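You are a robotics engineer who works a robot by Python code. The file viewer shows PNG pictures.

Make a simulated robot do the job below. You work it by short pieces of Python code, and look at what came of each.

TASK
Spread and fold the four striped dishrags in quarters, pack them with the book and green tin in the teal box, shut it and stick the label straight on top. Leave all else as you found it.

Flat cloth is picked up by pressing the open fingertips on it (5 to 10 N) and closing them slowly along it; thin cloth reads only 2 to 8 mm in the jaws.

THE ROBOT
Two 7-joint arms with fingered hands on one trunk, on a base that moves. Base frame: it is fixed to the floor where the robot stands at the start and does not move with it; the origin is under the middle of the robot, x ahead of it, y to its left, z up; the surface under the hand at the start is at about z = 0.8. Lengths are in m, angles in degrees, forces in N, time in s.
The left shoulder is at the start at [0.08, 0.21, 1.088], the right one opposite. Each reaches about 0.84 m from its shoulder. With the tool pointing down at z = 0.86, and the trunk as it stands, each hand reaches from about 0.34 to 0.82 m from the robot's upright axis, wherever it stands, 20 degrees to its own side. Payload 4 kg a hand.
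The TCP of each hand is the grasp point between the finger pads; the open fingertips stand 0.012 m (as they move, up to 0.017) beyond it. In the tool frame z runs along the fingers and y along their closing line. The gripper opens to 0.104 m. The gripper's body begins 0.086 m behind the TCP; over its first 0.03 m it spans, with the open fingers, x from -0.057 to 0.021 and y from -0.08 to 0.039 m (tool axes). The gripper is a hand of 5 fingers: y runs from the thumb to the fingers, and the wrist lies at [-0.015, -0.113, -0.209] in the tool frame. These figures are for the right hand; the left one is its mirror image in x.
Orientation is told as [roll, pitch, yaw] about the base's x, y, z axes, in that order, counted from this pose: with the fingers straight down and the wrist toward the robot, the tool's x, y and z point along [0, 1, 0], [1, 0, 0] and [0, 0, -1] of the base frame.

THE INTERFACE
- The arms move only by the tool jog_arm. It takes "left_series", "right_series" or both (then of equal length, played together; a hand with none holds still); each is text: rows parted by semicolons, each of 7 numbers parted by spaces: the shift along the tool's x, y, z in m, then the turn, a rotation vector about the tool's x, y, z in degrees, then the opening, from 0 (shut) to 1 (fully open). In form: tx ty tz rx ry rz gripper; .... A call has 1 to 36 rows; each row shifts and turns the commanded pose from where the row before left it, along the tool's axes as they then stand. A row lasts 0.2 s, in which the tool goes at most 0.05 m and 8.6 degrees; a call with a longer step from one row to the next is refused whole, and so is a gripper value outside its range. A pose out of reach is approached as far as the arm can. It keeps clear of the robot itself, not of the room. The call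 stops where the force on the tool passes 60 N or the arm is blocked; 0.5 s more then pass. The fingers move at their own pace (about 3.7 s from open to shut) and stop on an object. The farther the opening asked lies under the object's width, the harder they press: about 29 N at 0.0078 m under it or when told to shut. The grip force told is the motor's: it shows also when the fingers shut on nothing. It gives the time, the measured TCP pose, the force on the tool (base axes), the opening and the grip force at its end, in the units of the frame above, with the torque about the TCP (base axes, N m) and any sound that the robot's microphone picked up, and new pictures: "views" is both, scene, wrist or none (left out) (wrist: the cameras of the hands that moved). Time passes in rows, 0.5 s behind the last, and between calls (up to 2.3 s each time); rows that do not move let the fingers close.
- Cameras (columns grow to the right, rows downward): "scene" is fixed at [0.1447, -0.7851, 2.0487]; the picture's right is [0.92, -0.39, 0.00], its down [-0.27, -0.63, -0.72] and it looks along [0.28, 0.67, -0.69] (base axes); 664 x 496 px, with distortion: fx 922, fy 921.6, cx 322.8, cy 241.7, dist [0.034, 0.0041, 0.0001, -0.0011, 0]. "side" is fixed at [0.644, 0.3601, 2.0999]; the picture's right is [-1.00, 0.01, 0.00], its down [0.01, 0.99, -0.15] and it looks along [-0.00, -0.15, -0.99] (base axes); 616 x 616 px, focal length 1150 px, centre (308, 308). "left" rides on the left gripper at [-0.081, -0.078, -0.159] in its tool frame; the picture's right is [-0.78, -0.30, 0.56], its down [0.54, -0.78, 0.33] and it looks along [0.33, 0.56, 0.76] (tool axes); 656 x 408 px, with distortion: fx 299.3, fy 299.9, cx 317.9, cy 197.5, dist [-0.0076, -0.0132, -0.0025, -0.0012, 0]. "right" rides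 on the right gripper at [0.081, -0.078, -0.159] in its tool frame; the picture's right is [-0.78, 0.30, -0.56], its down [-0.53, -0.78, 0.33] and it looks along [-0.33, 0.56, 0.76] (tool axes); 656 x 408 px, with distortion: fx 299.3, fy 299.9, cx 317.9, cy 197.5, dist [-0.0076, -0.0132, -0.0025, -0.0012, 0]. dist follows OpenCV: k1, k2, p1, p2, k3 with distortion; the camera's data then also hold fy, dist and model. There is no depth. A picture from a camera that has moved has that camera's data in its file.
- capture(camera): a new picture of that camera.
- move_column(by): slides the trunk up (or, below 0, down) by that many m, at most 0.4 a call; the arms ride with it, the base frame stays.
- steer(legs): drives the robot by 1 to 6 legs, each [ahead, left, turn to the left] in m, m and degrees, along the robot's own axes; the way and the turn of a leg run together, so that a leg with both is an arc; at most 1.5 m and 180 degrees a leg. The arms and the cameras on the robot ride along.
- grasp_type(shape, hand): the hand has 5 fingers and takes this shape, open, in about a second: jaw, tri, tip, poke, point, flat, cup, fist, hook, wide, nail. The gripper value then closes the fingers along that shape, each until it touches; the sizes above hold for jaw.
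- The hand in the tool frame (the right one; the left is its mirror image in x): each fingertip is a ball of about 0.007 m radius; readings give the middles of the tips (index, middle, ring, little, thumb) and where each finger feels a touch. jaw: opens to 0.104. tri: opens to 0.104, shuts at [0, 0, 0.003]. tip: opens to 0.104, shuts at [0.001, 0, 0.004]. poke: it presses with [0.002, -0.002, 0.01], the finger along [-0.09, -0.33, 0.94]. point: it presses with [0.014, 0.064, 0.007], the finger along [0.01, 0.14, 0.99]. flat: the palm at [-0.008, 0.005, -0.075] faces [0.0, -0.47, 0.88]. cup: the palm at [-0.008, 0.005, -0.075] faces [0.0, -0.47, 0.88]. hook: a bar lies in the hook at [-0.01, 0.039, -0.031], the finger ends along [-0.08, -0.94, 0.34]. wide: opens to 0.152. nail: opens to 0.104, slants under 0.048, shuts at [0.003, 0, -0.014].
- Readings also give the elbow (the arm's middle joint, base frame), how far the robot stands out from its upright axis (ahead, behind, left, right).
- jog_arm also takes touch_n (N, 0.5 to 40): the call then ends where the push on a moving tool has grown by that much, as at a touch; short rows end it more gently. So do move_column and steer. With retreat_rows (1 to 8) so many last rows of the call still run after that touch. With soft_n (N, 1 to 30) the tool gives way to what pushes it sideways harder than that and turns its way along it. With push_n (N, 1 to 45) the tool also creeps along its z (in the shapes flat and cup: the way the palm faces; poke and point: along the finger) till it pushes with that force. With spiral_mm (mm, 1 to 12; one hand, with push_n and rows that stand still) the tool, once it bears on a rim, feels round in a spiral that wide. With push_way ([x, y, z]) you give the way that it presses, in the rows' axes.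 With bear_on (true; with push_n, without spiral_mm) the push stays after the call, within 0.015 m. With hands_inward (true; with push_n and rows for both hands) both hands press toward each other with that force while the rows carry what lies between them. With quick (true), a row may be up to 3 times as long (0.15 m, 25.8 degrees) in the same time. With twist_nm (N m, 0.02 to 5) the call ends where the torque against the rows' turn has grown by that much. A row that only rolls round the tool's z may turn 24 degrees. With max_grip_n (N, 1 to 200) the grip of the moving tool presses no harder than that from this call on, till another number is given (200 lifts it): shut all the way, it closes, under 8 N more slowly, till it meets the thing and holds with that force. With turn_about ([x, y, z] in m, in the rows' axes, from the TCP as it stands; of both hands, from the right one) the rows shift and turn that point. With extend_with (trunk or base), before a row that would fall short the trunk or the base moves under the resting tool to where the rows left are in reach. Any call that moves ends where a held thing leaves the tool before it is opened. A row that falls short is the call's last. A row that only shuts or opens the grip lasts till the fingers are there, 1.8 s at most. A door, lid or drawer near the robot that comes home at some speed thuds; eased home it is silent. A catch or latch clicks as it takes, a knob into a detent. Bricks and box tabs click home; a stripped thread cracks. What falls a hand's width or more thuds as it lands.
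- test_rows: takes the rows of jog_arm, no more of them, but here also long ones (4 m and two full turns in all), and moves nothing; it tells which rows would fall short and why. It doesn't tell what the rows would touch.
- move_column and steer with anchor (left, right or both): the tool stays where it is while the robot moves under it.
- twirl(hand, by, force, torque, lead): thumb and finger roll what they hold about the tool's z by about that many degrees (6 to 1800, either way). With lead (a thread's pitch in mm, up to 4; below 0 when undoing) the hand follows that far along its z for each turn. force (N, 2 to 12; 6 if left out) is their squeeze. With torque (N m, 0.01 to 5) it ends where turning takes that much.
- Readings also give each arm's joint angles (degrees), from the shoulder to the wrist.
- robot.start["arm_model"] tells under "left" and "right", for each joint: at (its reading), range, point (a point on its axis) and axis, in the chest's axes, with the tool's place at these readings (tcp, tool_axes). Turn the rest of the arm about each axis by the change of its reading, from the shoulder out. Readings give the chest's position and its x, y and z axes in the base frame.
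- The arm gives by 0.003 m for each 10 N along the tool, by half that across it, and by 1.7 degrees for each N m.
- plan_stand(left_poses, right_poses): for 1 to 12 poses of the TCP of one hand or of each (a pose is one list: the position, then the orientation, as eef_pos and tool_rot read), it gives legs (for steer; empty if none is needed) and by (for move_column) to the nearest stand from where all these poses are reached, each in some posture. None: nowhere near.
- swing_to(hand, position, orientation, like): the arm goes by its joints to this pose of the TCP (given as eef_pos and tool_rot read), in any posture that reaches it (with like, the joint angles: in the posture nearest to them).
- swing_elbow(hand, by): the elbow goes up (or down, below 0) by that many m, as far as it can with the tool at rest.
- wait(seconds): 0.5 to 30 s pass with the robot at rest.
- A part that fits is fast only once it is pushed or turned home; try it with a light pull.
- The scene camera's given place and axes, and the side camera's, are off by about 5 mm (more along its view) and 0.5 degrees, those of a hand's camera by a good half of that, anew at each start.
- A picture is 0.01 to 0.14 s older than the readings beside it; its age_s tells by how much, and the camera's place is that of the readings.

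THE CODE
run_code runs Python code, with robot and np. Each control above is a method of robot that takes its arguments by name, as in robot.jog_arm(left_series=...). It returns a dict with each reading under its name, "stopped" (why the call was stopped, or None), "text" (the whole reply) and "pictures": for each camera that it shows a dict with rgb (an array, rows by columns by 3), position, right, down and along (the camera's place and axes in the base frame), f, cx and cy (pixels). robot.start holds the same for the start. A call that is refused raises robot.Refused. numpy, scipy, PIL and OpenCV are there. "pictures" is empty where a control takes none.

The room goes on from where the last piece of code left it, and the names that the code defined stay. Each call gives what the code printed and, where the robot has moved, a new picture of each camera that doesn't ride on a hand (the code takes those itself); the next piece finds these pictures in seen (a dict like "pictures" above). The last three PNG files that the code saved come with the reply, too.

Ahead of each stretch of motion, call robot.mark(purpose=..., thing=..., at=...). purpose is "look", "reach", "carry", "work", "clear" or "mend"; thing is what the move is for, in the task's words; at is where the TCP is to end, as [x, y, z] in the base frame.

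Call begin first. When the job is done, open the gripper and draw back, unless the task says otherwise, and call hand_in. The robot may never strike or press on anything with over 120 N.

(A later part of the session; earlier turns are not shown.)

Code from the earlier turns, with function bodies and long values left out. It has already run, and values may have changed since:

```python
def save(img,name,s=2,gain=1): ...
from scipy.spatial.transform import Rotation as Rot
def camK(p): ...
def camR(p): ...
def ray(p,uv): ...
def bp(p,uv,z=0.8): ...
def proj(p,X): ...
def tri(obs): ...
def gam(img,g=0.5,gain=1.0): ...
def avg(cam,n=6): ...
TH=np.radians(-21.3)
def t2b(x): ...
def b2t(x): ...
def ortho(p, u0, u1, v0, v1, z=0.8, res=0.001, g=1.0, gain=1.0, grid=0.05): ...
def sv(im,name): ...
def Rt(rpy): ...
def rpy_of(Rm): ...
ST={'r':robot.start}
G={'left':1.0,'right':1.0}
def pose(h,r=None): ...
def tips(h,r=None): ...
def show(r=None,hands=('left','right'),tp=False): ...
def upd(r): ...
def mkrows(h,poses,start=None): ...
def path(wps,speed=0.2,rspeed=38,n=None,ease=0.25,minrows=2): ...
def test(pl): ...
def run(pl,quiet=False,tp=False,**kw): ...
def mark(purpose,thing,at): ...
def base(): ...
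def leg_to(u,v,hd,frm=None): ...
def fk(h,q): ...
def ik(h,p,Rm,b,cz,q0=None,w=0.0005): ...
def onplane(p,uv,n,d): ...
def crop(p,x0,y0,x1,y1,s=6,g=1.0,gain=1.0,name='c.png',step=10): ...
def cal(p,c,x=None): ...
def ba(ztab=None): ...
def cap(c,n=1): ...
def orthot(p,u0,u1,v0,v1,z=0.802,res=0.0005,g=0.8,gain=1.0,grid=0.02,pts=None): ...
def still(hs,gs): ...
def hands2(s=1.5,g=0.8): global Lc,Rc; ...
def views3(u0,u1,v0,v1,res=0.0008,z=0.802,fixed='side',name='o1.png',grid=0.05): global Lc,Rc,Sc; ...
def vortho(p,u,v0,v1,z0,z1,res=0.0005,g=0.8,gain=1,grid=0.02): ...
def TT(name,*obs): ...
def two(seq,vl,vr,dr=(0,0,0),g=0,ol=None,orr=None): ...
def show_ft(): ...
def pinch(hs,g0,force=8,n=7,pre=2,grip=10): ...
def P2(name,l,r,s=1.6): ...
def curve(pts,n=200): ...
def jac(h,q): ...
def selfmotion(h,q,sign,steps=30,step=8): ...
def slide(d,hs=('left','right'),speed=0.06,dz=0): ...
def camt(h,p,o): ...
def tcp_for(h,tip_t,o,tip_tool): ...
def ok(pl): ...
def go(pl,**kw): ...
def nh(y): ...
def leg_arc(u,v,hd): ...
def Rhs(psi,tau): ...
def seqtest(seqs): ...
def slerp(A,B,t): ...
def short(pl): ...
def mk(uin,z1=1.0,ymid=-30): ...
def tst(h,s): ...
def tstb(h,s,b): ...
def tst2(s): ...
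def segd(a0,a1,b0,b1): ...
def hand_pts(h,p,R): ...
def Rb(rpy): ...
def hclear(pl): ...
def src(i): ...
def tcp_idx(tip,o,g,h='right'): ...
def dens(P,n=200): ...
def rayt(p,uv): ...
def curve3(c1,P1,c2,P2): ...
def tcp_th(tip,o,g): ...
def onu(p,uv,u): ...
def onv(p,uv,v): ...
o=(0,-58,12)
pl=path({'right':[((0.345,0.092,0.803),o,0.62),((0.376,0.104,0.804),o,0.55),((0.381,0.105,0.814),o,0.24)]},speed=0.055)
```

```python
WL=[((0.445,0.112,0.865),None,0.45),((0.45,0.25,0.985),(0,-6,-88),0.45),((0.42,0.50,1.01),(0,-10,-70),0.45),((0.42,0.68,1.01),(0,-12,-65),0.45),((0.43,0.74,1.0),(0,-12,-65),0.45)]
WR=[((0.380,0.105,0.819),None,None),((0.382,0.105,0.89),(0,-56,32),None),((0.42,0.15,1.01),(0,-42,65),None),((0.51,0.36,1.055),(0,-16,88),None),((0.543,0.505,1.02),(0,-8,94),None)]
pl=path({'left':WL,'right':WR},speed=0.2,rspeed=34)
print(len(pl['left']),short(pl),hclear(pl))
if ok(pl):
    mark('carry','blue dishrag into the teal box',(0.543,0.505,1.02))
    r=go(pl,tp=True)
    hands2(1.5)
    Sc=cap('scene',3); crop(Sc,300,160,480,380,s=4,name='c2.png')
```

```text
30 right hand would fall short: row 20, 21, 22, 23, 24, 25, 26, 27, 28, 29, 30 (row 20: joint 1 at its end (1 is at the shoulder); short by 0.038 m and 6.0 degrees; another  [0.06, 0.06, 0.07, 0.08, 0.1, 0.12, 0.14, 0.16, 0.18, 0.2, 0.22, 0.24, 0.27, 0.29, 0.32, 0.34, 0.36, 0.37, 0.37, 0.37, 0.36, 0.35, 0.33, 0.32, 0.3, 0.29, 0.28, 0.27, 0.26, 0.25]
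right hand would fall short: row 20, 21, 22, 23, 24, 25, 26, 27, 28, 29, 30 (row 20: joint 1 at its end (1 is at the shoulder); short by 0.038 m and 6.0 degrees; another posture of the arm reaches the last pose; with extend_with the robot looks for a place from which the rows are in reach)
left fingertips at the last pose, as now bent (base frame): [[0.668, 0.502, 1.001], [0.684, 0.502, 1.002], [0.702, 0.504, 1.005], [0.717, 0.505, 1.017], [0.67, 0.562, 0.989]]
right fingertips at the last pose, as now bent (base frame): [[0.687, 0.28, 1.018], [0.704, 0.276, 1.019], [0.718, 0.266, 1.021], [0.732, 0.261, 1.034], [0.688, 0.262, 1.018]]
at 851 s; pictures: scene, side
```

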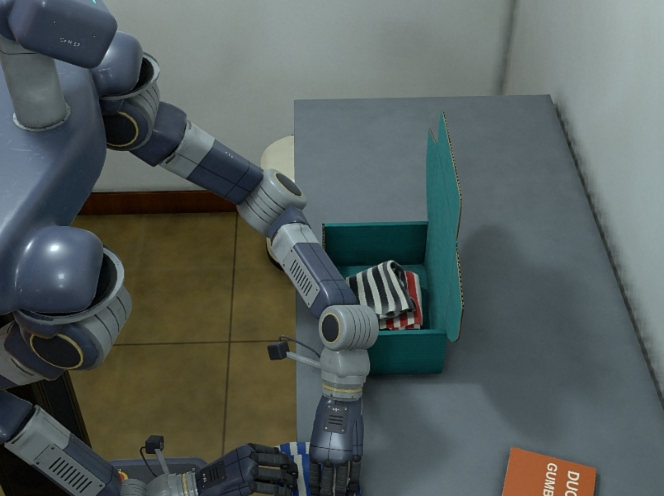

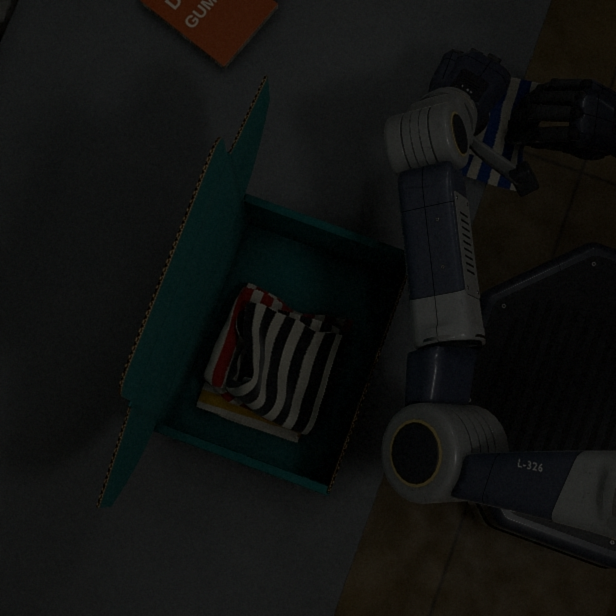

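```python
cands={
'a':[((0.380,0.105,0.819),None,None),((0.385,0.105,0.89),(0,-58,40),None),((0.44,0.17,1.01),(0,-50,75),None),((0.51,0.36,1.055),(0,-25,90),None),((0.543,0.505,1.02),(0,-8,94),None)],
'b':[((0.380,0.105,0.819),None,None),((0.40,0.10,0.89),(0,-56,40),None),((0.47,0.13,0.99),(0,-40,80),None),((0.52,0.34,1.055),(0,-18,92),None),((0.543,0.505,1.02),(0,-8,94),None)],
'c':[((0.380,0.105,0.819),None,None),((0.385,0.095,0.91),(0,-55,40),None),((0.44,0.2,1.02),(0,-40,70),None),((0.54,0.40,1.06),(0,-12,90),None),((0.543,0.505,1.02),(0,-8,94),None)]}
for k,WR in cands.items():
    pl=path({'left':WL,'right':WR},speed=0.2,rspeed=34)
    print(k,len(pl['left']),short(pl)[:200],min(hclear(pl)))
```

```text
a 29 right hand would fall short: row 19, 20, 21, 22, 23, 24, 25, 26, 27, 28, 29 (row 19: joint 1 at its end (1 is at the shoulder); short by 0.028 m and 4.0 degrees; another  0.06
b 30 right hand would fall short: row 18, 19, 20, 21, 22, 23, 24, 25, 26, 27, 28, 29, 30 (row 18: joint 1 at its end (1 is at the shoulder); short by 0.01 m and 1.0 degrees; a 0.06
c 28 right hand would fall short: row 18, 19, 20, 21, 22, 23, 24, 25, 26, 27, 28 (row 18: joint 1 at its end (1 is at the shoulder); short by 0.027 m and 5.0 degrees; another  0.06
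at 851 s; pictures: scene, side
```

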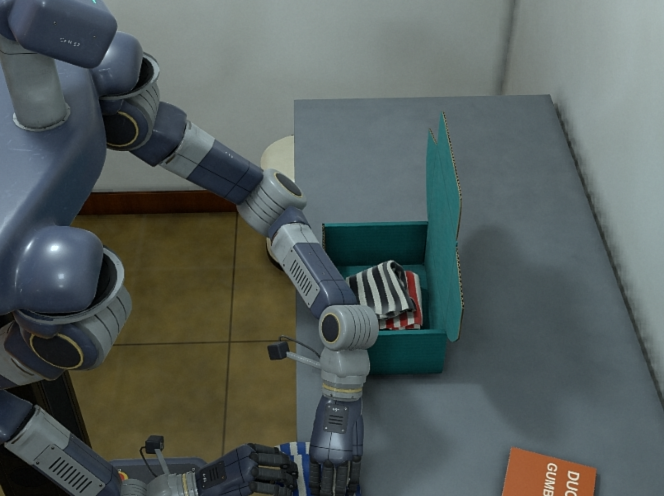

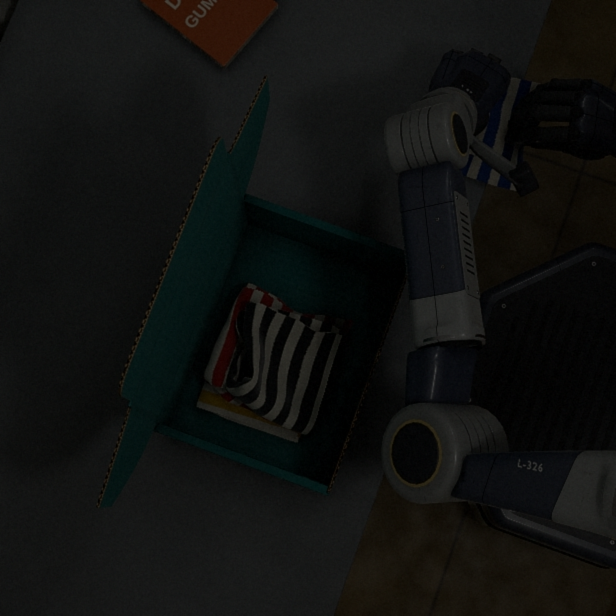

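```python
cands={
'd':[((0.380,0.105,0.819),None,None),((0.41,0.10,0.89),(0,-54,30),None),((0.51,0.11,0.99),(0,-30,60),None),((0.535,0.32,1.055),(0,-14,85),None),((0.543,0.505,1.02),(0,-8,94),None)],
'e':[((0.380,0.105,0.819),None,None),((0.40,0.10,0.89),(0,-52,26),None),((0.48,0.12,1.0),(0,-22,45),None),((0.53,0.32,1.055),(0,-10,75),None),((0.543,0.505,1.02),(0,-8,94),None)],
'f':[((0.380,0.105,0.819),None,None),((0.40,0.09,0.90),(0,-54,32),None),((0.50,0.08,1.01),(0,-26,62),None),((0.535,0.30,1.055),(0,-10,85),None),((0.543,0.505,1.02),(0,-8,94),None)]}
for k,WR in cands.items():
    pl=path({'left':WL,'right':WR},speed=0.2,rspeed=34)
    print(k,len(pl['left']),short(pl)[:200],hclear(pl)[:12])
```

```text
d 30 right hand would fall short: row 18, 19, 20, 21, 22, 23, 24, 25, 26, 27, 28, 29, 30 (row 18: joint 1, 2 at its end (1 is at the shoulder); short by 0.01 m and 2.0 degrees [0.06, 0.06, 0.07, 0.08, 0.1, 0.11, 0.14, 0.16, 0.18, 0.2, 0.23, 0.26]
e 30 right hand would fall short: row 18, 19, 20, 21, 22, 23, 24, 25, 26, 27, 28, 29, 30 (row 18: joint 1, 2 at its end (1 is at the shoulder); short by 0.004 m and 1.0 degree [0.06, 0.06, 0.07, 0.08, 0.1, 0.12, 0.14, 0.16, 0.18, 0.2, 0.22, 0.25]
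f 31 right hand would fall short: row 19, 20, 21, 22, 23, 24, 25, 26, 27, 28, 29, 30, 31 (row 19: joint 1, 2 at its end (1 is at the shoulder); short by 0.039 m and 5.0 degree [0.06, 0.06, 0.07, 0.08, 0.1, 0.11, 0.13, 0.16, 0.18, 0.21, 0.23, 0.27]
at 851 s; pictures: scene, side
```

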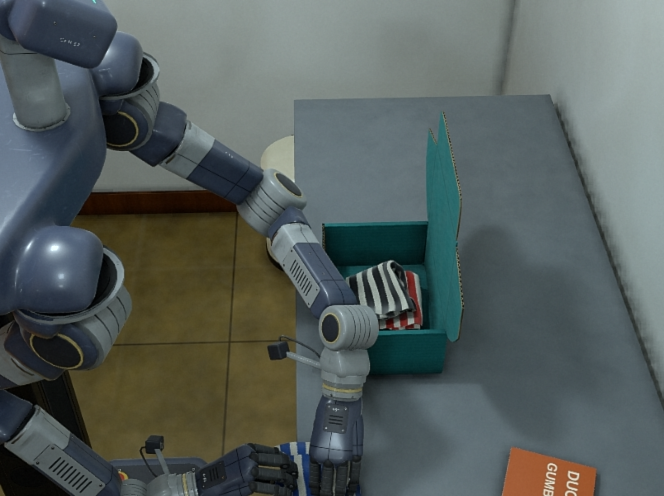

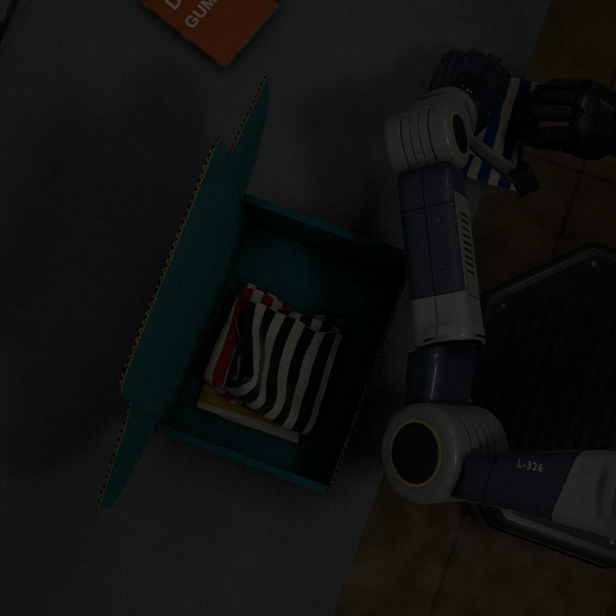

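```python
import itertools
good=[]
for (u1,v1,z1,p1,y1),(u2,v2,z2,p2,y2) in itertools.product(
   [(0.385,0.09,0.90,-58,45),(0.40,0.08,0.90,-45,40),(0.39,0.09,0.91,-35,25)],
   [(0.43,0.07,1.0,-50,88),(0.46,0.05,1.0,-25,85),(0.42,0.10,1.0,-12,50),(0.42,0.04,1.02,-10,70)]):
    WR=[((0.380,0.105,0.819),None,None),((u1,v1,z1),(0,p1,y1),None),((u2,v2,z2),(0,p2,y2),None),((0.525,0.30,1.055),(0,-10,88),None),((0.543,0.505,1.02),(0,-8,94),None)]
    pl=path({'left':WL,'right':WR},speed=0.22,rspeed=38)
    if len(pl['left'])>36: print('long'); continue
    s=short(pl)
    print((u1,v1,z1,p1,y1),(u2,v2,z2,p2,y2),len(pl['left']),s[:120])
    if s.startswith('every'): good.append(WR)
```

```text
(0.385, 0.09, 0.9, -58, 45) (0.43, 0.07, 1.0, -50, 88) 32 right hand would fall short: row 20, 21, 22, 23, 24, 25, 26, 27, 28, 29, 30, 31, 32 (row 20: joint 1, 2 at its end (1 is
(0.385, 0.09, 0.9, -58, 45) (0.46, 0.05, 1.0, -25, 85) 34 right hand would fall short: row 21, 22, 23, 24, 25, 26, 27, 28, 29, 30, 31, 32, 33, 34 (row 21: joint 1, 2 at its end (
(0.385, 0.09, 0.9, -58, 45) (0.42, 0.1, 1.0, -12, 50) 35 right hand would fall short: row 22, 23, 24, 25, 26, 27, 28, 29, 30, 31, 32, 33, 34, 35 (row 22: joint 1, 2 at its end (
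long
(0.4, 0.08, 0.9, -45, 40) (0.43, 0.07, 1.0, -50, 88) 33 right hand would fall short: row 21, 22, 23, 24, 25, 26, 27, 28, 29, 30, 31, 32, 33 (row 21: joint 1, 2 at its end (1 is
(0.4, 0.08, 0.9, -45, 40) (0.46, 0.05, 1.0, -25, 85) 32 right hand would fall short: row 19, 20, 21, 22, 23, 24, 25, 26, 27, 28, 29, 30, 31, 32 (row 19: joint 1, 2 at its end (
(0.4, 0.08, 0.9, -45, 40) (0.42, 0.1, 1.0, -12, 50) 31 right hand would fall short: row 19, 20, 21, 22, 23, 24, 25, 26, 27, 28, 29, 30, 31 (row 19: joint 1, 2 at its end (1 is
(0.4, 0.08, 0.9, -45, 40) (0.42, 0.04, 1.02, -10, 70) 33 right hand would fall short: row 20, 21, 22, 23, 24, 25, 26, 27, 28, 29, 30, 31, 32, 33 (row 20: joint 1, 2 at its end (
long
long
(0.39, 0.09, 0.91, -35, 25) (0.42, 0.1, 1.0, -12, 50) 30 right hand would fall short: row 18, 19, 20, 21, 22, 23, 24, 25, 26, 27, 28, 29, 30 (row 18: joint 1, 2 at its end (1 is
(0.39, 0.09, 0.91, -35, 25) (0.42, 0.04, 1.02, -10, 70) 34 right hand would fall short: row 21, 22, 23, 24, 25, 26, 27, 28, 29, 30, 31, 32, 33, 34 (row 21: joint 1, 2 at its end (
at 851 s; pictures: scene, side
```

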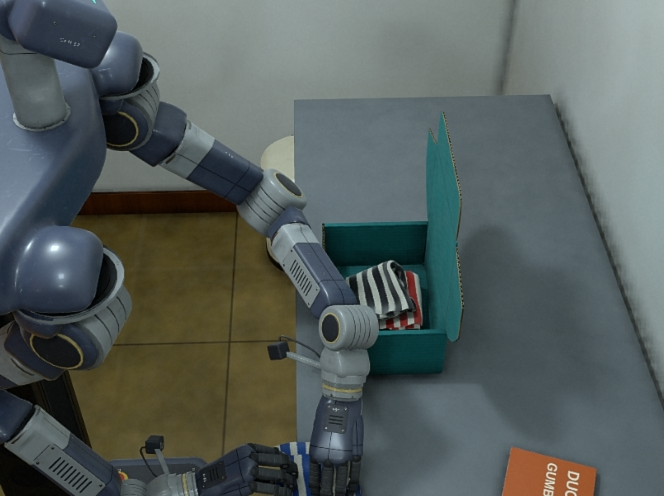

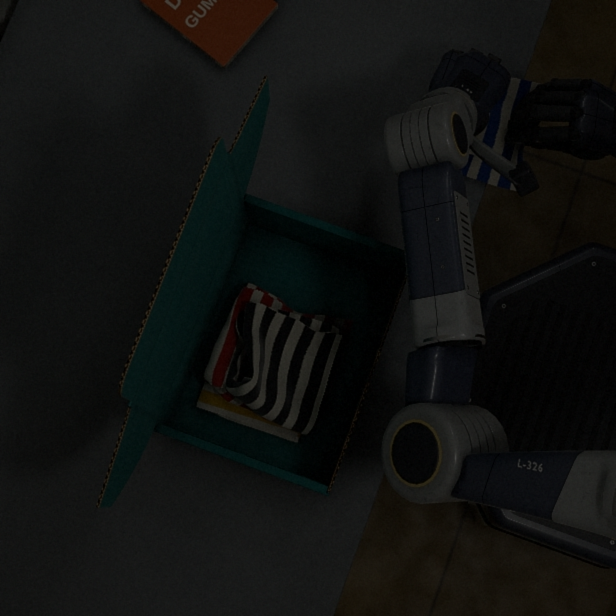

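```python
WR=[((0.380,0.105,0.819),None,None),((0.385,0.10,0.87),(0,-57,22),None),((0.40,0.10,0.93),(0,-52,38),None),((0.43,0.12,0.985),(0,-44,55),None),((0.45,0.14,1.01),(0,-38,65),None)]
pl=path({'left':WL,'right':WR},speed=0.22,rspeed=36)
print(len(pl['left']),short(pl),hclear(pl))
if ok(pl):
    mark('carry','blue dishrag into the teal box',(0.543,0.505,1.02))
    r=go(pl,tp=True)
    hands2(1.5)
    pl=path({'right':[((0.52,0.33,1.055),(0,-16,86),None),((0.543,0.505,1.02),(0,-8,94),None)]},speed=0.18,rspeed=34)
    print(short(pl))
```

```text
23 every row is in reach [0.06, 0.07, 0.08, 0.09, 0.12, 0.14, 0.17, 0.2, 0.22, 0.25, 0.28, 0.32, 0.35, 0.39, 0.43, 0.46, 0.5, 0.53, 0.56, 0.58, 0.59, 0.6, 0.6]
t 856.7 stopped: None | base [0.0613 0.2715] 0.4 chest z 1.2304
  left [0.4322 0.7392 0.9978] [ -0.1 -11.9 -65.3] F [-0.9  0.6  1.4] w 0.0459 gf 0.1 q [  88   63  -58   69  103 -107  -83] elb [0.13 0.74 1.08]
    tips [[0.4383, 0.7098, 1.0007], [0.4551, 0.7162, 1.0], [0.4706, 0.7237, 1.0045], [0.4831, 0.7303, 1.0159], [0.4195, 0.7662, 0.9877]]
  right [0.4498 0.1391 1.0099] [ -0.3 -38.2  64.8] F [-0.9  0.6 -1.6] w 0.0042 gf 12.0 q [-79 -38  87 116 104 -64 -61] elb [ 0.09 -0.12  1.  ]
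    tips [[0.4472, 0.1506, 1.012], [0.462, 0.1422, 1.0125], [0.4754, 0.1289, 1.0112], [0.4876, 0.117, 1.0215], [0.4472, 0.1345, 1.004]]
  > left joints allow a turn about the tool's z of: [90.0, -240.0]
  > right joints allow a turn about the tool's z of: [330.0, -50.0]
  off goal left [ 0.0022 -0.0008 -0.0022]
right hand would fall short: row 4, 5, 6, 7, 8, 9, 10, 11, 12, 13, 14, 15 (row 4: joint 1 at its end (1 is at the shoulder); short by 0.025 m and 4.0 degrees; another pos
at 857 s; pictures: scene, side, hands.png
```

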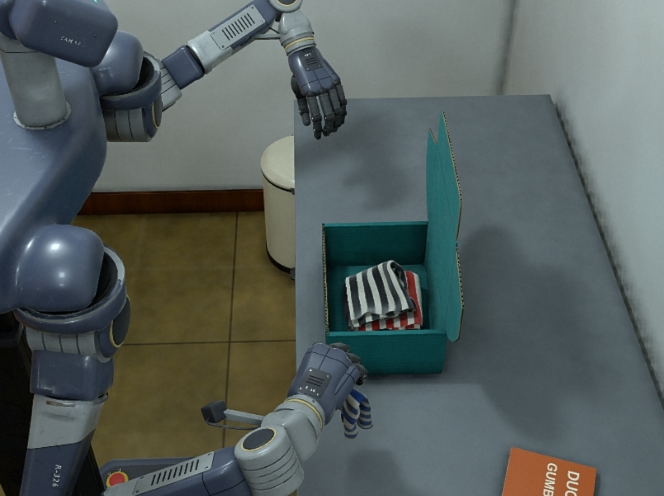

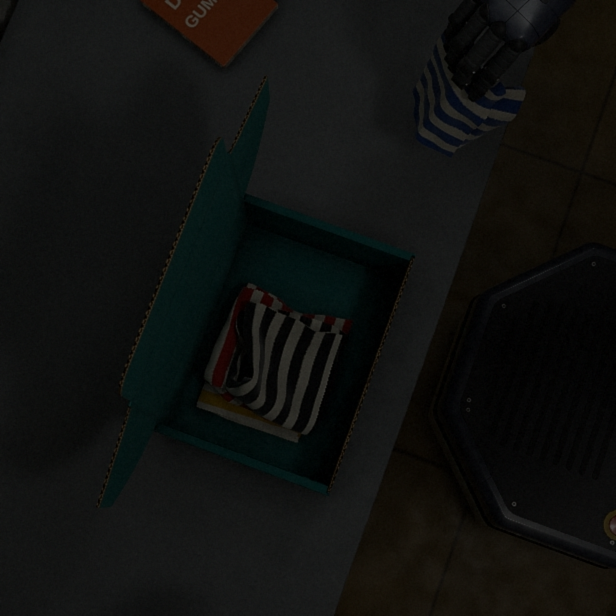

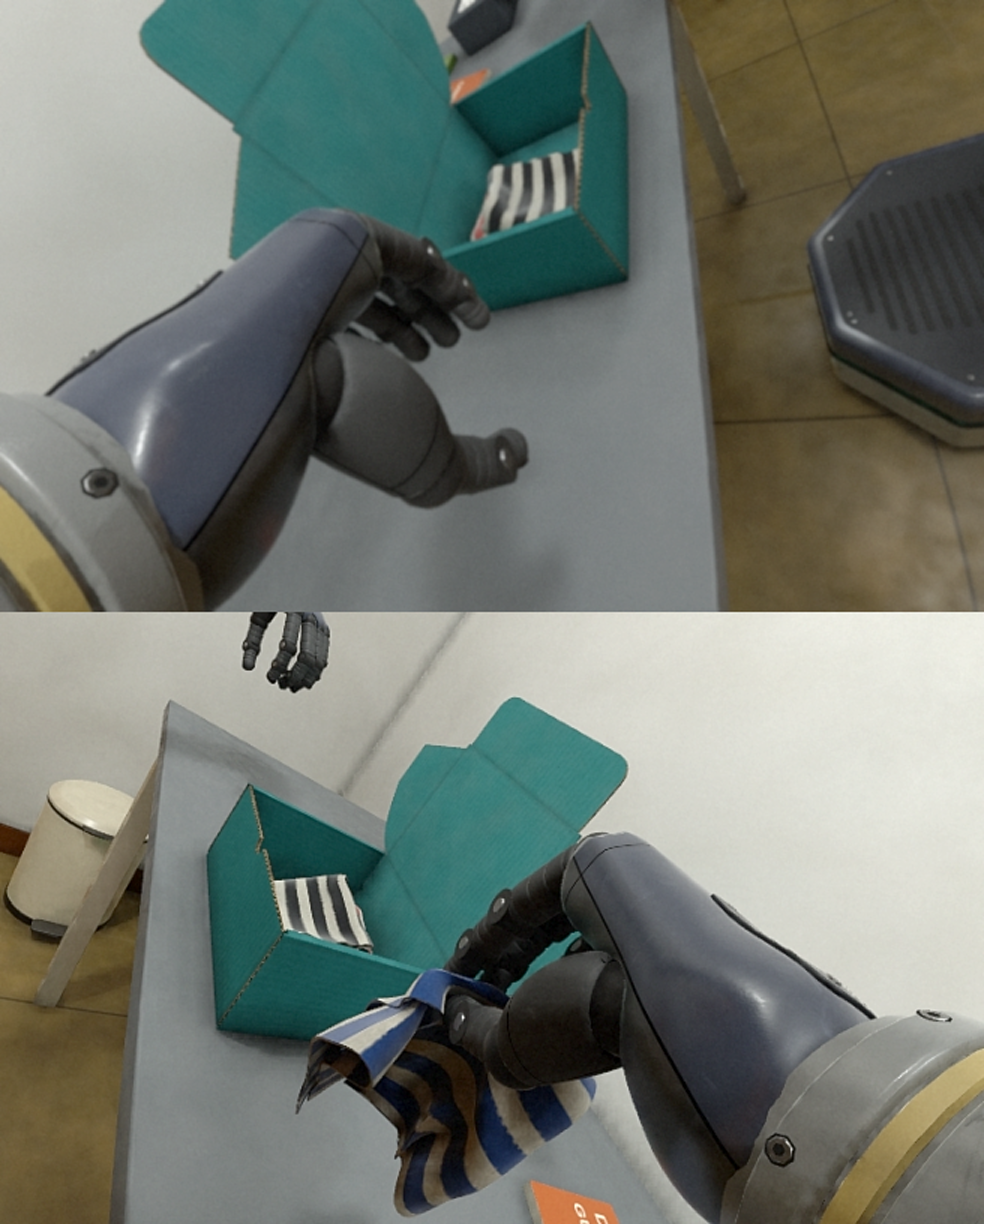

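```python
q=ST['r']['right_joint angles']
for s in (1,-1):
    for a in selfmotion('right',q,s,steps=24,step=12)[::2]: print(s,a)
print(robot.test_rows(right_series=mkrows('right',[(np.array((0.52,0.33,1.055)),Rt((0,-16,86)),0.0),(np.array((0.543,0.505,1.02)),Rt((0,-8,94)),0.0)]))['text'][:300])
for p,o_ in [((0.52,0.33,1.055),(0,-16,86)),((0.543,0.505,1.02),(0,-8,94)),((0.548,0.43,0.87),(0,-10,98))]:
    for q0 in ([-107,-60,90,100,80,-70,-50],[0,50,-20,80,70,-70,-50]):
        qq,e,ea,pts=ik('right',p,Rt(o_),base(),1.23,q0=q0); print(np.round(qq),round(e,4),np.round(pts[3],2))
```

```text
1 (array([-79, -31,  92, 116,  99, -71, -60]), array([ 0.1 , -0.09,  0.97]))
1 (array([-83, -18, 104, 116,  90, -84, -59]), array([ 0.12, -0.03,  0.94]))
1 (array([-95, -11, 120, 116,  85, -92, -59]), array([0.13, 0.01, 0.93]))
1 (array([-110,   -8,  137,  116,   83,  -96,  -59]), array([0.14, 0.03, 0.93]))
1 (array([-126,   -6,  155,  116,   81,  -99,  -60]), array([0.15, 0.04, 0.93]))
1 (array([-142,   -6,  172,  116,   80, -100,  -60]), array([0.15, 0.05, 0.93]))
1 (array([-159,   -6,  190,  116,   79, -102,  -60]), array([0.16, 0.06, 0.93]))
1 (array([-175,   -7,  207,  116,   78, -104,  -61]), array([0.16, 0.07, 0.93]))
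1 (array([-191,   -8,  224,  116,   76, -106,  -61]), array([0.17, 0.08, 0.93]))
1 (array([-206,  -11,  242,  116,   73, -110,  -63]), array([0.18, 0.1 , 0.93]))
1 (array([-217,  -19,  258,  116,   66, -118,  -66]), array([0.21, 0.13, 0.95]))
1 (array([-221,  -31,  268,  116,   55, -128,  -73]), array([0.25, 0.18, 0.97]))
-1 (array([-80, -45,  84, 116, 109, -58, -63]), array([ 0.09, -0.15,  1.02]))
-1 (array([-83, -58,  77, 116, 122, -46, -70]), array([ 0.1 , -0.19,  1.08]))
-1 (array([-86, -69,  72, 116, 137, -37, -81]), array([ 0.11, -0.22,  1.13]))
-1 (array([-90, -77,  67, 116, 153, -32, -94]), array([ 0.13, -0.23,  1.17]))
-1 (array([ -93,  -84,   63,  116,  170,  -30, -108]), array([ 0.14, -0.24,  1.21]))
-1 (array([ -96,  -90,   58,  116,  187,  -29, -123]), array([ 0.16, -0.24,  1.24]))
-1 (array([-101,  -97,   53,  116,  204,  -31, -137]), array([ 0.18, -0.23,  1.28]))
-1 (array([-106, -103,   47,  116,  220,  -36, -150]), array([ 0.21, -0.22,  1.31]))
-1 (array([-114, -110,   38,  116,  235,  -44, -161]), array([ 0.25, -0.2 ,  1.35]))
-1 (array([-124, -116,   27,  116,  247,  -53, -168]), array([ 0.29, -0.16,  1.38]))
-1 (array([-137, -120,   14,  116,  256,  -64, -172]), array([ 0.32, -0.11,  1.4 ]))
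-1 (array([-150, -122,    0,  116,  264,  -76, -174]), array([ 0.36, -0.06,  1.41]))
right hand would fall short: row 1, 2 (row 1: joint 1 at its end (1 is at the shoulder); short by 0.14 m and 20.0 degrees; another posture of the arm reaches the last pose; with extend_with the robot looks for a place from which the rows are in reach)
right fingertips at the last pose, as now bent (
[-105.   -6.   90.  121.   56.  -64.  -54.] 0.0874 [0.13 0.03 0.93]
[ 25.  64. -63.  91.  89. -69. -31.] 0.0 [ 0.38 -0.06  1.09]
[-21.  66. -34.  52.  64. -77. -43.] 0.0 [0.4  0.15 1.09]
[-15.  71. -51.  52.  78. -70. -40.] 0.0 [0.42 0.12 1.12]
[-18.  46. -19.  51.  57. -76. -68.] 0.0 [0.34 0.12 1.01]
[ -6.  52. -49.  51.  77. -66. -64.] 0.0 [0.37 0.07 1.03]
at 857 s; pictures: scene, side
```

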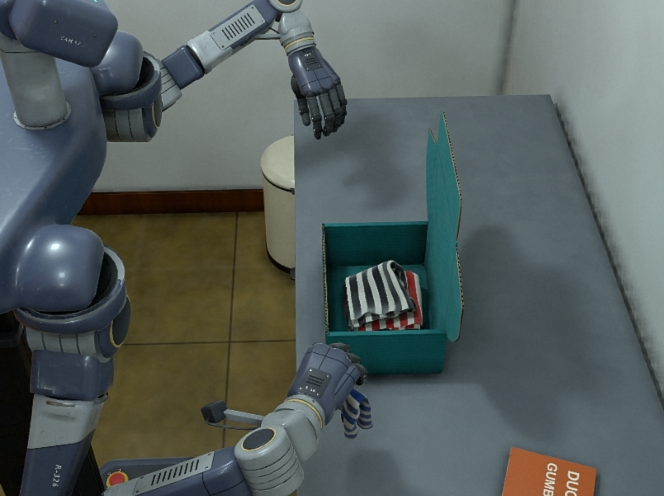

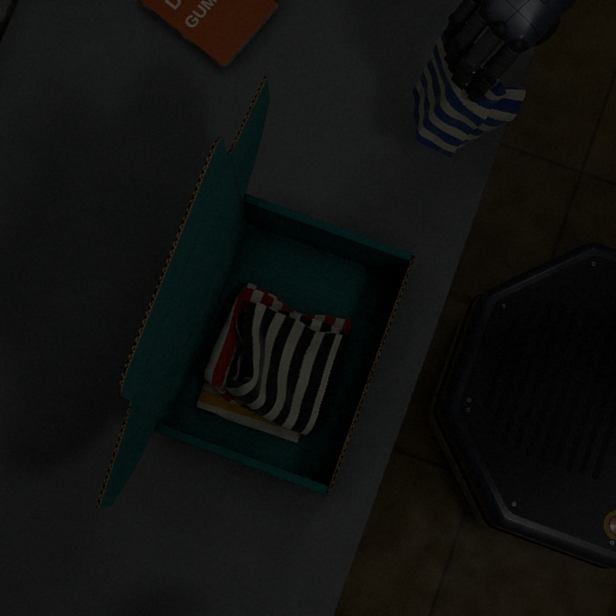

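```python
def fkt(h,q):
    b=base();cz=ST['r']['chest position'][2];C=Rot.from_euler('z',b[2],degrees=True).as_matrix();o_=np.array([b[0]+0.004,b[1],cz])
    a,B,pts=fk(h,q); return C@a+o_,C@B,pts@C.T+o_
q=np.array(ST['r']['right_joint angles'])
for p,o_ in [((0.47,0.24,1.055),(0,-14,80)),((0.50,0.30,1.06),(0,-14,85))]:
    for q0 in ([-30,35,20,100,70,-85,-40],[0,45,-10,100,80,-75,-30],[-60,20,50,110,70,-85,-50]):
        qq,e,ea,pts=ik('right',p,Rt(o_),base(),1.23,q0=q0,w=0.01)
        print(p,np.round(qq),round(e,4),np.round(pts[3],2))
        print('   ',[(np.round(fkt('right',q+(qq-q)*t)[0],2).tolist(),np.round(rpy_of(fkt('right',q+(qq-q)*t)[1])).tolist()) for t in (0.25,0.5,0.75)])
```

```text
(0.47, 0.24, 1.055) [  -0.   35.   -3.  110.   57. -113.  -37.] 0.0002 [0.3  0.06 0.97]
    [([0.4, 0.21, 0.97], [21.0, -39.0, 57.0]), ([0.39, 0.28, 0.99], [25.0, -40.0, 64.0]), ([0.42, 0.29, 1.03], [13.0, -34.0, 77.0])]
(0.47, 0.24, 1.055) [  16.   37.  -23.  110.   66. -105.  -32.] 0.0001 [0.3  0.01 0.98]
    [([0.4, 0.22, 0.98], [26.0, -41.0, 53.0]), ([0.4, 0.3, 1.02], [30.0, -46.0, 59.0]), ([0.42, 0.31, 1.06], [14.0, -39.0, 77.0])]
(0.47, 0.24, 1.055) [  -1.   35.   -3.  110.   57. -113.  -37.] 0.0004 [0.3  0.06 0.97]
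    [([0.4, 0.21, 0.97], [20.0, -39.0, 57.0]), ([0.39, 0.28, 0.99], [24.0, -40.0, 64.0]), ([0.42, 0.29, 1.03], [13.0, -34.0, 77.0])]
(0.5, 0.3, 1.06) [ -15.   42.    5.   98.   49. -111.  -43.] 0.0 [0.32 0.11 0.99]
    [([0.41, 0.22, 0.95], [20.0, -38.0, 58.0]), ([0.4, 0.3, 0.97], [25.0, -39.0, 66.0]), ([0.44, 0.34, 1.02], [14.0, -33.0, 80.0])]
(0.5, 0.3, 1.06) [  8.  45. -27.  98.  66. -97. -34.] 0.0 [0.34 0.03 1.01]
    [([0.4, 0.24, 0.97], [29.0, -42.0, 51.0]), ([0.41, 0.33, 1.02], [35.0, -47.0, 59.0]), ([0.44, 0.36, 1.07], [16.0, -41.0, 80.0])]
(0.5, 0.3, 1.06) [ -19.   42.   10.   98.   46. -113.  -45.] 0.0003 [0.32 0.13 1.  ]
    [([0.41, 0.21, 0.95], [18.0, -37.0, 59.0]), ([0.4, 0.3, 0.96], [23.0, -38.0, 67.0]), ([0.44, 0.33, 1.01], [13.0, -32.0, 80.0])]
at 857 s; pictures: none, as the robot has not moved
```

```python
for p,o_ in [((0.50,0.16,1.06),(0,-22,76)),((0.48,0.17,1.065),(0,-24,76))]:
    for q0 in ([5,35,-5,105,70,-95,-35],[25,40,-25,105,80,-90,-30]):
        qq,e,ea,pts=ik('right',p,Rt(o_),base(),1.23,q0=q0,w=0.01)
        print(p,np.round(qq),round(e,4),np.round(pts[3],2))
        print('   ',[(np.round(fkt('right',q+(qq-q)*t)[0],2).tolist(),np.round(rpy_of(fkt('right',q+(qq-q)*t)[1])).tolist()) for t in (0.25,0.5,0.75)])
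print(TH)
```

```text
(0.5, 0.16, 1.06) [  19.   35.   -6.  104.   71. -111.  -45.] 0.0001 [0.29 0.01 0.97]
    [([0.41, 0.19, 0.97], [22.0, -41.0, 52.0]), ([0.42, 0.25, 1.01], [27.0, -47.0, 55.0]), ([0.46, 0.24, 1.05], [13.0, -43.0, 71.0])]
(0.5, 0.16, 1.06) [  36.   38.  -27.  104.   80. -101.  -42.] 0.0 [ 0.28 -0.04  0.98]
    [([0.41, 0.21, 0.98], [27.0, -44.0, 48.0]), ([0.43, 0.26, 1.04], [32.0, -53.0, 50.0]), ([0.47, 0.25, 1.08], [11.0, -48.0, 72.0])]
(0.48, 0.17, 1.065) [  18.   32.   -4.  109.   72. -111.  -42.] 0.0001 [0.28 0.02 0.96]
    [([0.41, 0.19, 0.98], [22.0, -41.0, 53.0]), ([0.41, 0.24, 1.01], [27.0, -47.0, 55.0]), ([0.44, 0.24, 1.05], [13.0, -44.0, 70.0])]
(0.48, 0.17, 1.065) [  36.   34.  -26.  109.   80. -101.  -40.] 0.0001 [ 0.27 -0.04  0.97]
    [([0.41, 0.2, 0.99], [27.0, -44.0, 48.0]), ([0.42, 0.26, 1.04], [32.0, -52.0, 51.0]), ([0.45, 0.25, 1.09], [12.0, -49.0, 71.0])]
-0.3717551306747922
at 857 s; pictures: none, as the robot has not moved
```

```python
mark('carry','blue dishrag into the teal box',(0.543,0.505,1.02))
r=upd(robot.swing_to(hand='right',position=t2b((0.50,0.16,1.06)).tolist(),orientation=[0,-22,76+np.degrees(TH)],like=[33,38,-24,104,79,-102,-42])); show(tp=True)
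G['right']=0.0
pl=path({'right':[((0.53,0.35,1.055),(0,-12,88),0.0),((0.543,0.505,1.02),(0,-6,94),0.0)]},speed=0.16,rspeed=34)
print(short(pl),hclear(pl)[-1])
if ok(pl) and r['right_grip_width']>0.002:
    r=go(pl,tp=True)
hands2(1.5)
Sc=cap('scene',3); crop(Sc,300,160,480,380,s=4,name='c2.png')
```

```text
Traceback (most recent call last):
  File "code319", line 2, in <module>
    r=upd(robot.swing_to(hand='right',position=t2b((0.50,0.16,1.06)).tolist(),orientation=[0,-22,76+np.degrees(TH)],like=[33,38,-24,104,79,-102,-42])); show(tp=True)
          ~~~~~~~~~~~~~~^^^^^^^^^^^^^^^^^^^^^^^^^^^^^^^^^^^^^^^^^^^^^^^^^^^^^^^^^^^^^^^^^^^^^^^^^^^^^^^^^^^^^^^^^^^^^^^^^^^^^^^^^^^^^^^^^^^^^^^^^^^^^
Refused: it found no way there; nothing moved
at 857 s; pictures: scene, side
```

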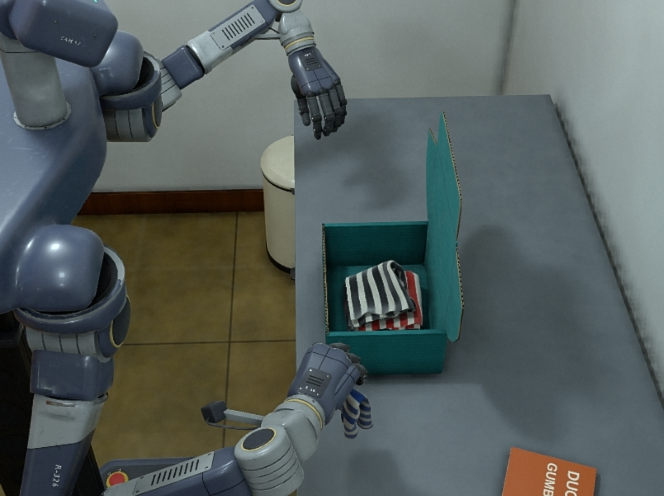

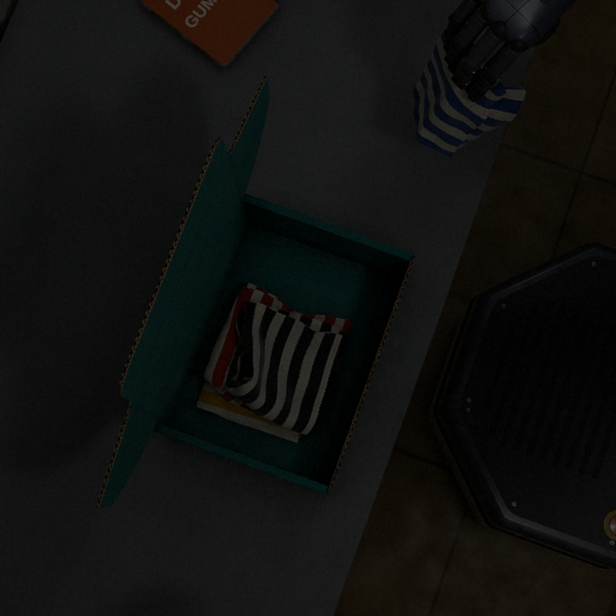

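```python
def simjog(h,q,rows,sub=4):
    b=base();cz=ST['r']['chest position'][2];C=Rot.from_euler('z',b[2],degrees=True).as_matrix();o_=np.array([b[0]+0.004,b[1],cz])
    q=np.array(q,float);out=[]
    for p,Rm,_ in rows:
        pc=C.T@(np.array(p)-o_);Rc_=C.T@Rm
        for _ in range(sub):
            a,B,pts=fk(h,q);e=np.r_[(pc-a)*10,Rot.from_matrix(Rc_@B.T).as_rotvec()*2];q=q+np.linalg.pinv(jac(h,q))@e
        out.append(q.copy())
    return np.array(out)
for W in ([((0.52,0.33,1.055),(0,-16,86),0),((0.543,0.505,1.02),(0,-8,94),0)],
          [((0.42,0.24,1.03),(0,-30,60),0),((0.45,0.36,1.05),(0,-20,75),0),((0.543,0.505,1.02),(0,-8,94),0)],
          [((0.40,0.20,1.01),(0,-15,45),0),((0.45,0.30,1.05),(0,-12,55),0),((0.543,0.505,1.02),(0,-8,94),0)],
          [((0.38,0.30,1.03),(0,-38,65),0),((0.42,0.48,1.05),(0,-25,80),0),((0.543,0.505,1.02),(0,-8,94),0)]):
    pl=path({'right':W},speed=0.2,rspeed=36)
    print(short(pl)[:130]); print(np.round(simjog('right',q,pl['right'])[::3]).astype(int).tolist())
```

```text
right hand would fall short: row 3, 4, 5, 6, 7, 8, 9, 10, 11, 12, 13 (row 3: joint 1 at its end (1 is at the shoulder); short by 0
[[-86, -40, 91, 115, 102, -63, -58], [-124, -58, 104, 108, 97, -59, -38], [-153, -72, 107, 90, 97, -60, -32], [-176, -78, 107, 68, 98, -61, -35], [-190, -80, 107, 52, 99, -60, -40]]
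every row is in reach
[[-79, -38, 85, 118, 100, -62, -58], [-94, -39, 82, 133, 68, -54, -23], [-145, -49, 109, 119, 61, -63, -3], [-171, -65, 115, 91, 74, -63, -14], [-190, -73, 118, 57, 86, -65, -36]]
every row is in reach
[[-78, -39, 86, 119, 100, -63, -57], [-78, -45, 78, 137, 70, -57, -20], [-111, -40, 89, 141, 41, -76, 12], [-152, -54, 114, 122, 49, -80, 18], [-170, -63, 118, 97, 61, -71, 2], [-187, -70, 121, 65, 78, -67, -28]]
every row is in reach
[[-79, -38, 86, 117, 102, -64, -60], [-72, -35, 68, 130, 87, -55, -49], [-86, -20, 59, 134, 51, -53, -27], [-90, 32, 62, 117, 21, -85, -46], [-72, 51, 49, 91, 11, -95, -55], [-54, 65, 41, 58, 5, -94, -65]]
at 857 s; pictures: scene, side
```

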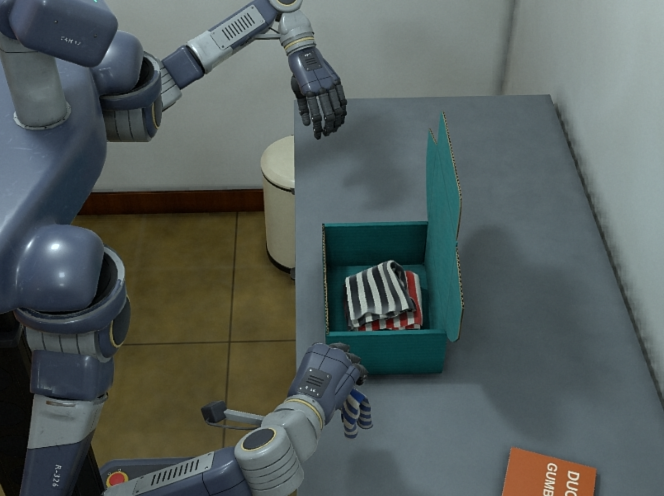

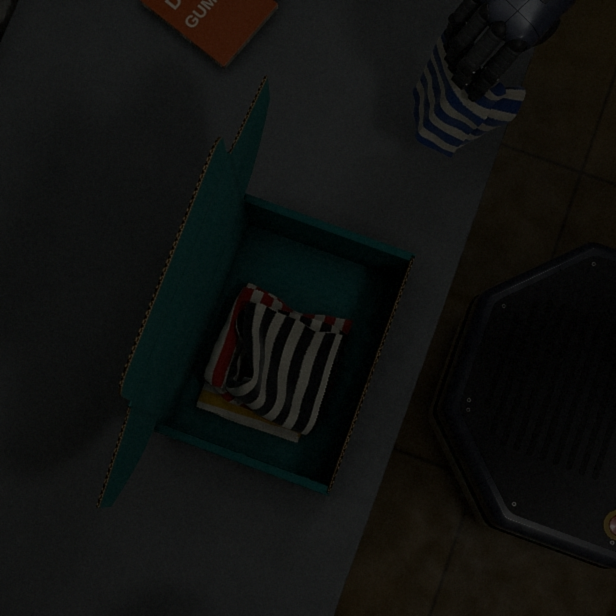

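```python
W=[((0.42,0.24,1.04),(0,-30,60),0),((0.45,0.36,1.055),(0,-20,75),0),((0.543,0.505,1.02),(0,-6,94),0)]
pl=path({'right':W},speed=0.16,rspeed=32)
print(short(pl),hclear(pl)[-1])
print(tst('right',[(a,b) for a,b,c in W]+[((0.545,0.515,0.935),(0,-6,98)),((0.545,0.42,0.87),(0,-12,100))]))
if ok(pl):
    r=go(pl,tp=True)
hands2(1.5)
Sc=cap('scene',3); crop(Sc,300,160,480,380,s=4,name='c2.png')
```

```text
right hand would fall short: row 7, 8, 9, 10, 11, 12, 13, 14, 15, 16, 17, 18 (row 7: joint 1 at its end (1 is at the shoulder); short by 0.028 m and 3.0 degrees; another  0.25
right hand would fall short: row 2, 3, 4, 5 (row 2: joint 1 at its end (1 is at the shoulder); short by 0.115 m and 17.0 degrees; another posture of the arm reaches the last pose; with extend_with the robot looks for a place from which the rows are in reach)
right hand would fall short: row 7, 8, 9, 10, 11, 12, 13, 14, 15, 16, 17, 18 (row 7: joint 1 at its end (1 is at the shoulder); short by 0.028 m and 3.0 degrees; another posture of the arm reaches the last pose; with extend_with the robot looks for a place from which the rows are in reach)
right fingertips at the last pose, as now bent (base frame): [[0.685, 0.283, 1.017], [0.701, 0.278, 1.018], [0.716, 0.267, 1.02], [0.731, 0.263, 1.032], [0.687, 0.266, 1.017]]
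at 857 s; pictures: scene, side, hands.png, c2.png
```

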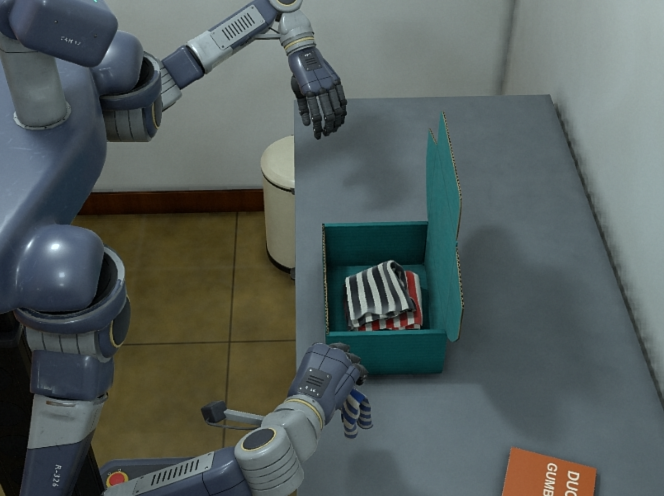

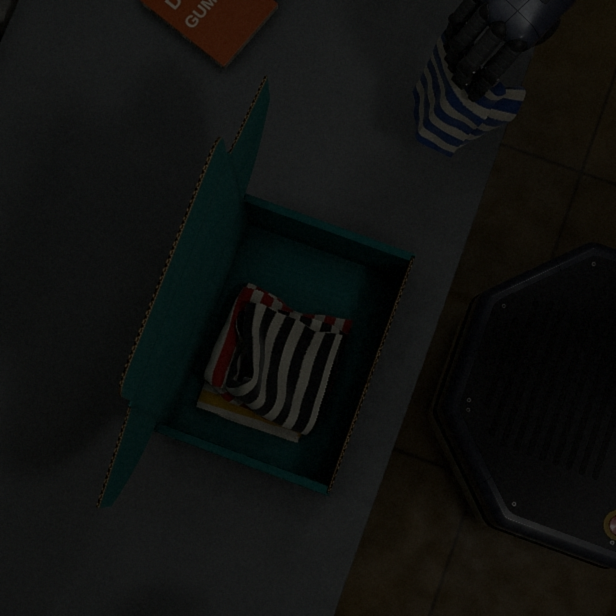

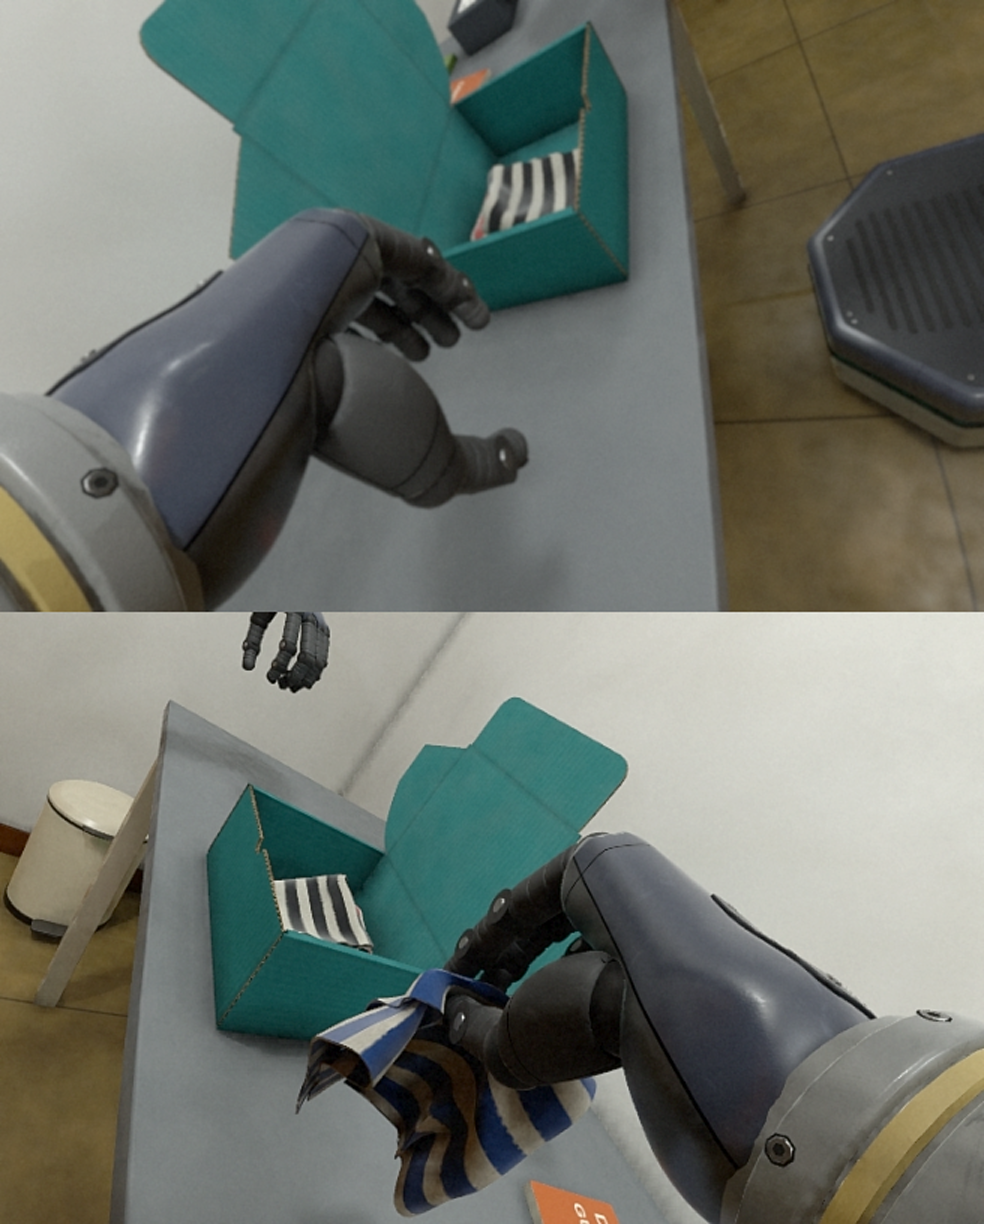

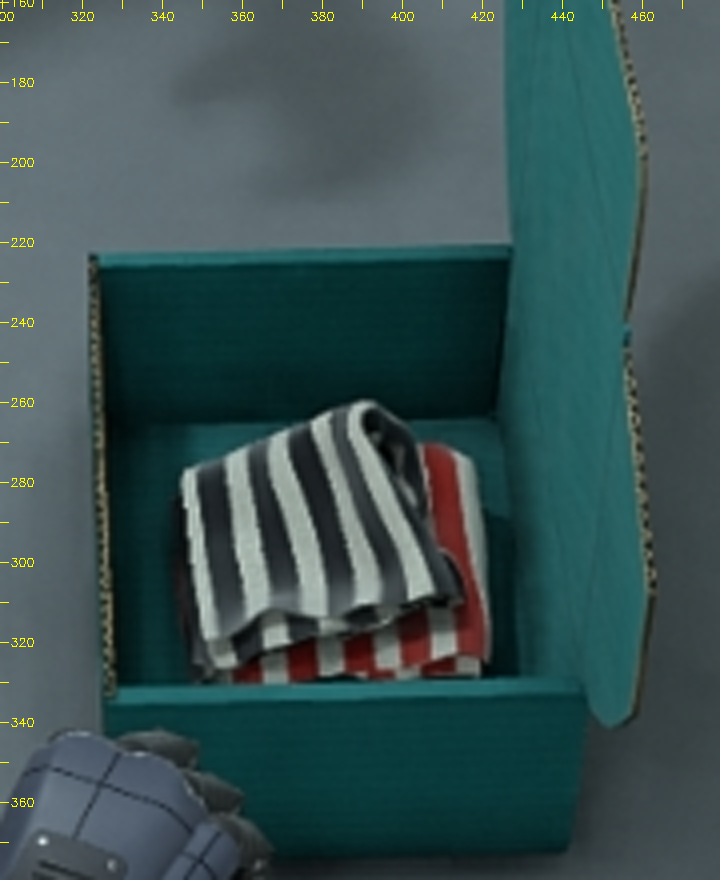

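```python
W=[((0.385,0.30,1.035),(0,-38,65),0),((0.425,0.47,1.05),(0,-25,80),0),((0.543,0.505,1.02),(0,-6,94),0)]
pl=path({'right':W},speed=0.17,rspeed=32)
print(short(pl),min(hclear(pl)))
s2=tst('right',[(a,b) for a,b,c in W]+[((0.545,0.515,0.935),(0,-6,98)),((0.545,0.42,0.87),(0,-12,100))]); print(s2)
print(np.round(simjog('right',q,pl['right'])[::3]).astype(int).tolist())
if ok(pl) and s2.startswith('every'):
    r=go(pl,tp=True)
    hands2(1.5)
    Sc=cap('scene',3); crop(Sc,300,160,480,380,s=4,name='c2.png')
```

```text
every row is in reach 0.25
every row is in reach
[[-79, -38, 86, 117, 102, -64, -60], [-74, -36, 73, 128, 91, -57, -51], [-84, -27, 63, 135, 62, -51, -30], [-102, 34, 84, 125, 25, -88, -55], [-83, 49, 61, 104, 10, -94, -57], [-65, 61, 50, 74, 1, -96, -64], [-54, 70, 45, 51, -3, -93, -68]]
t 861.5 stopped: None | base [0.0613 0.2715] 0.4 chest z 1.2304
  right [0.5428 0.5055 1.0191] [ 0.2 -6.1 94.1] F [-0.9 -1.3  1. ] w 0.0039 gf 12.3 q [-50  66  33  52   8 -93 -62] elb [0.31 0.27 1.09]
    tips [[0.5353, 0.5121, 1.0154], [0.552, 0.5134, 1.0169], [0.5701, 0.5096, 1.0191], [0.5863, 0.5115, 1.0306], [0.543, 0.4979, 1.0169]]
  > right joints allow a turn about the tool's z of: [150.0, -40.0]
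at 862 s; pictures: scene, side, hands.png, c2.png
```

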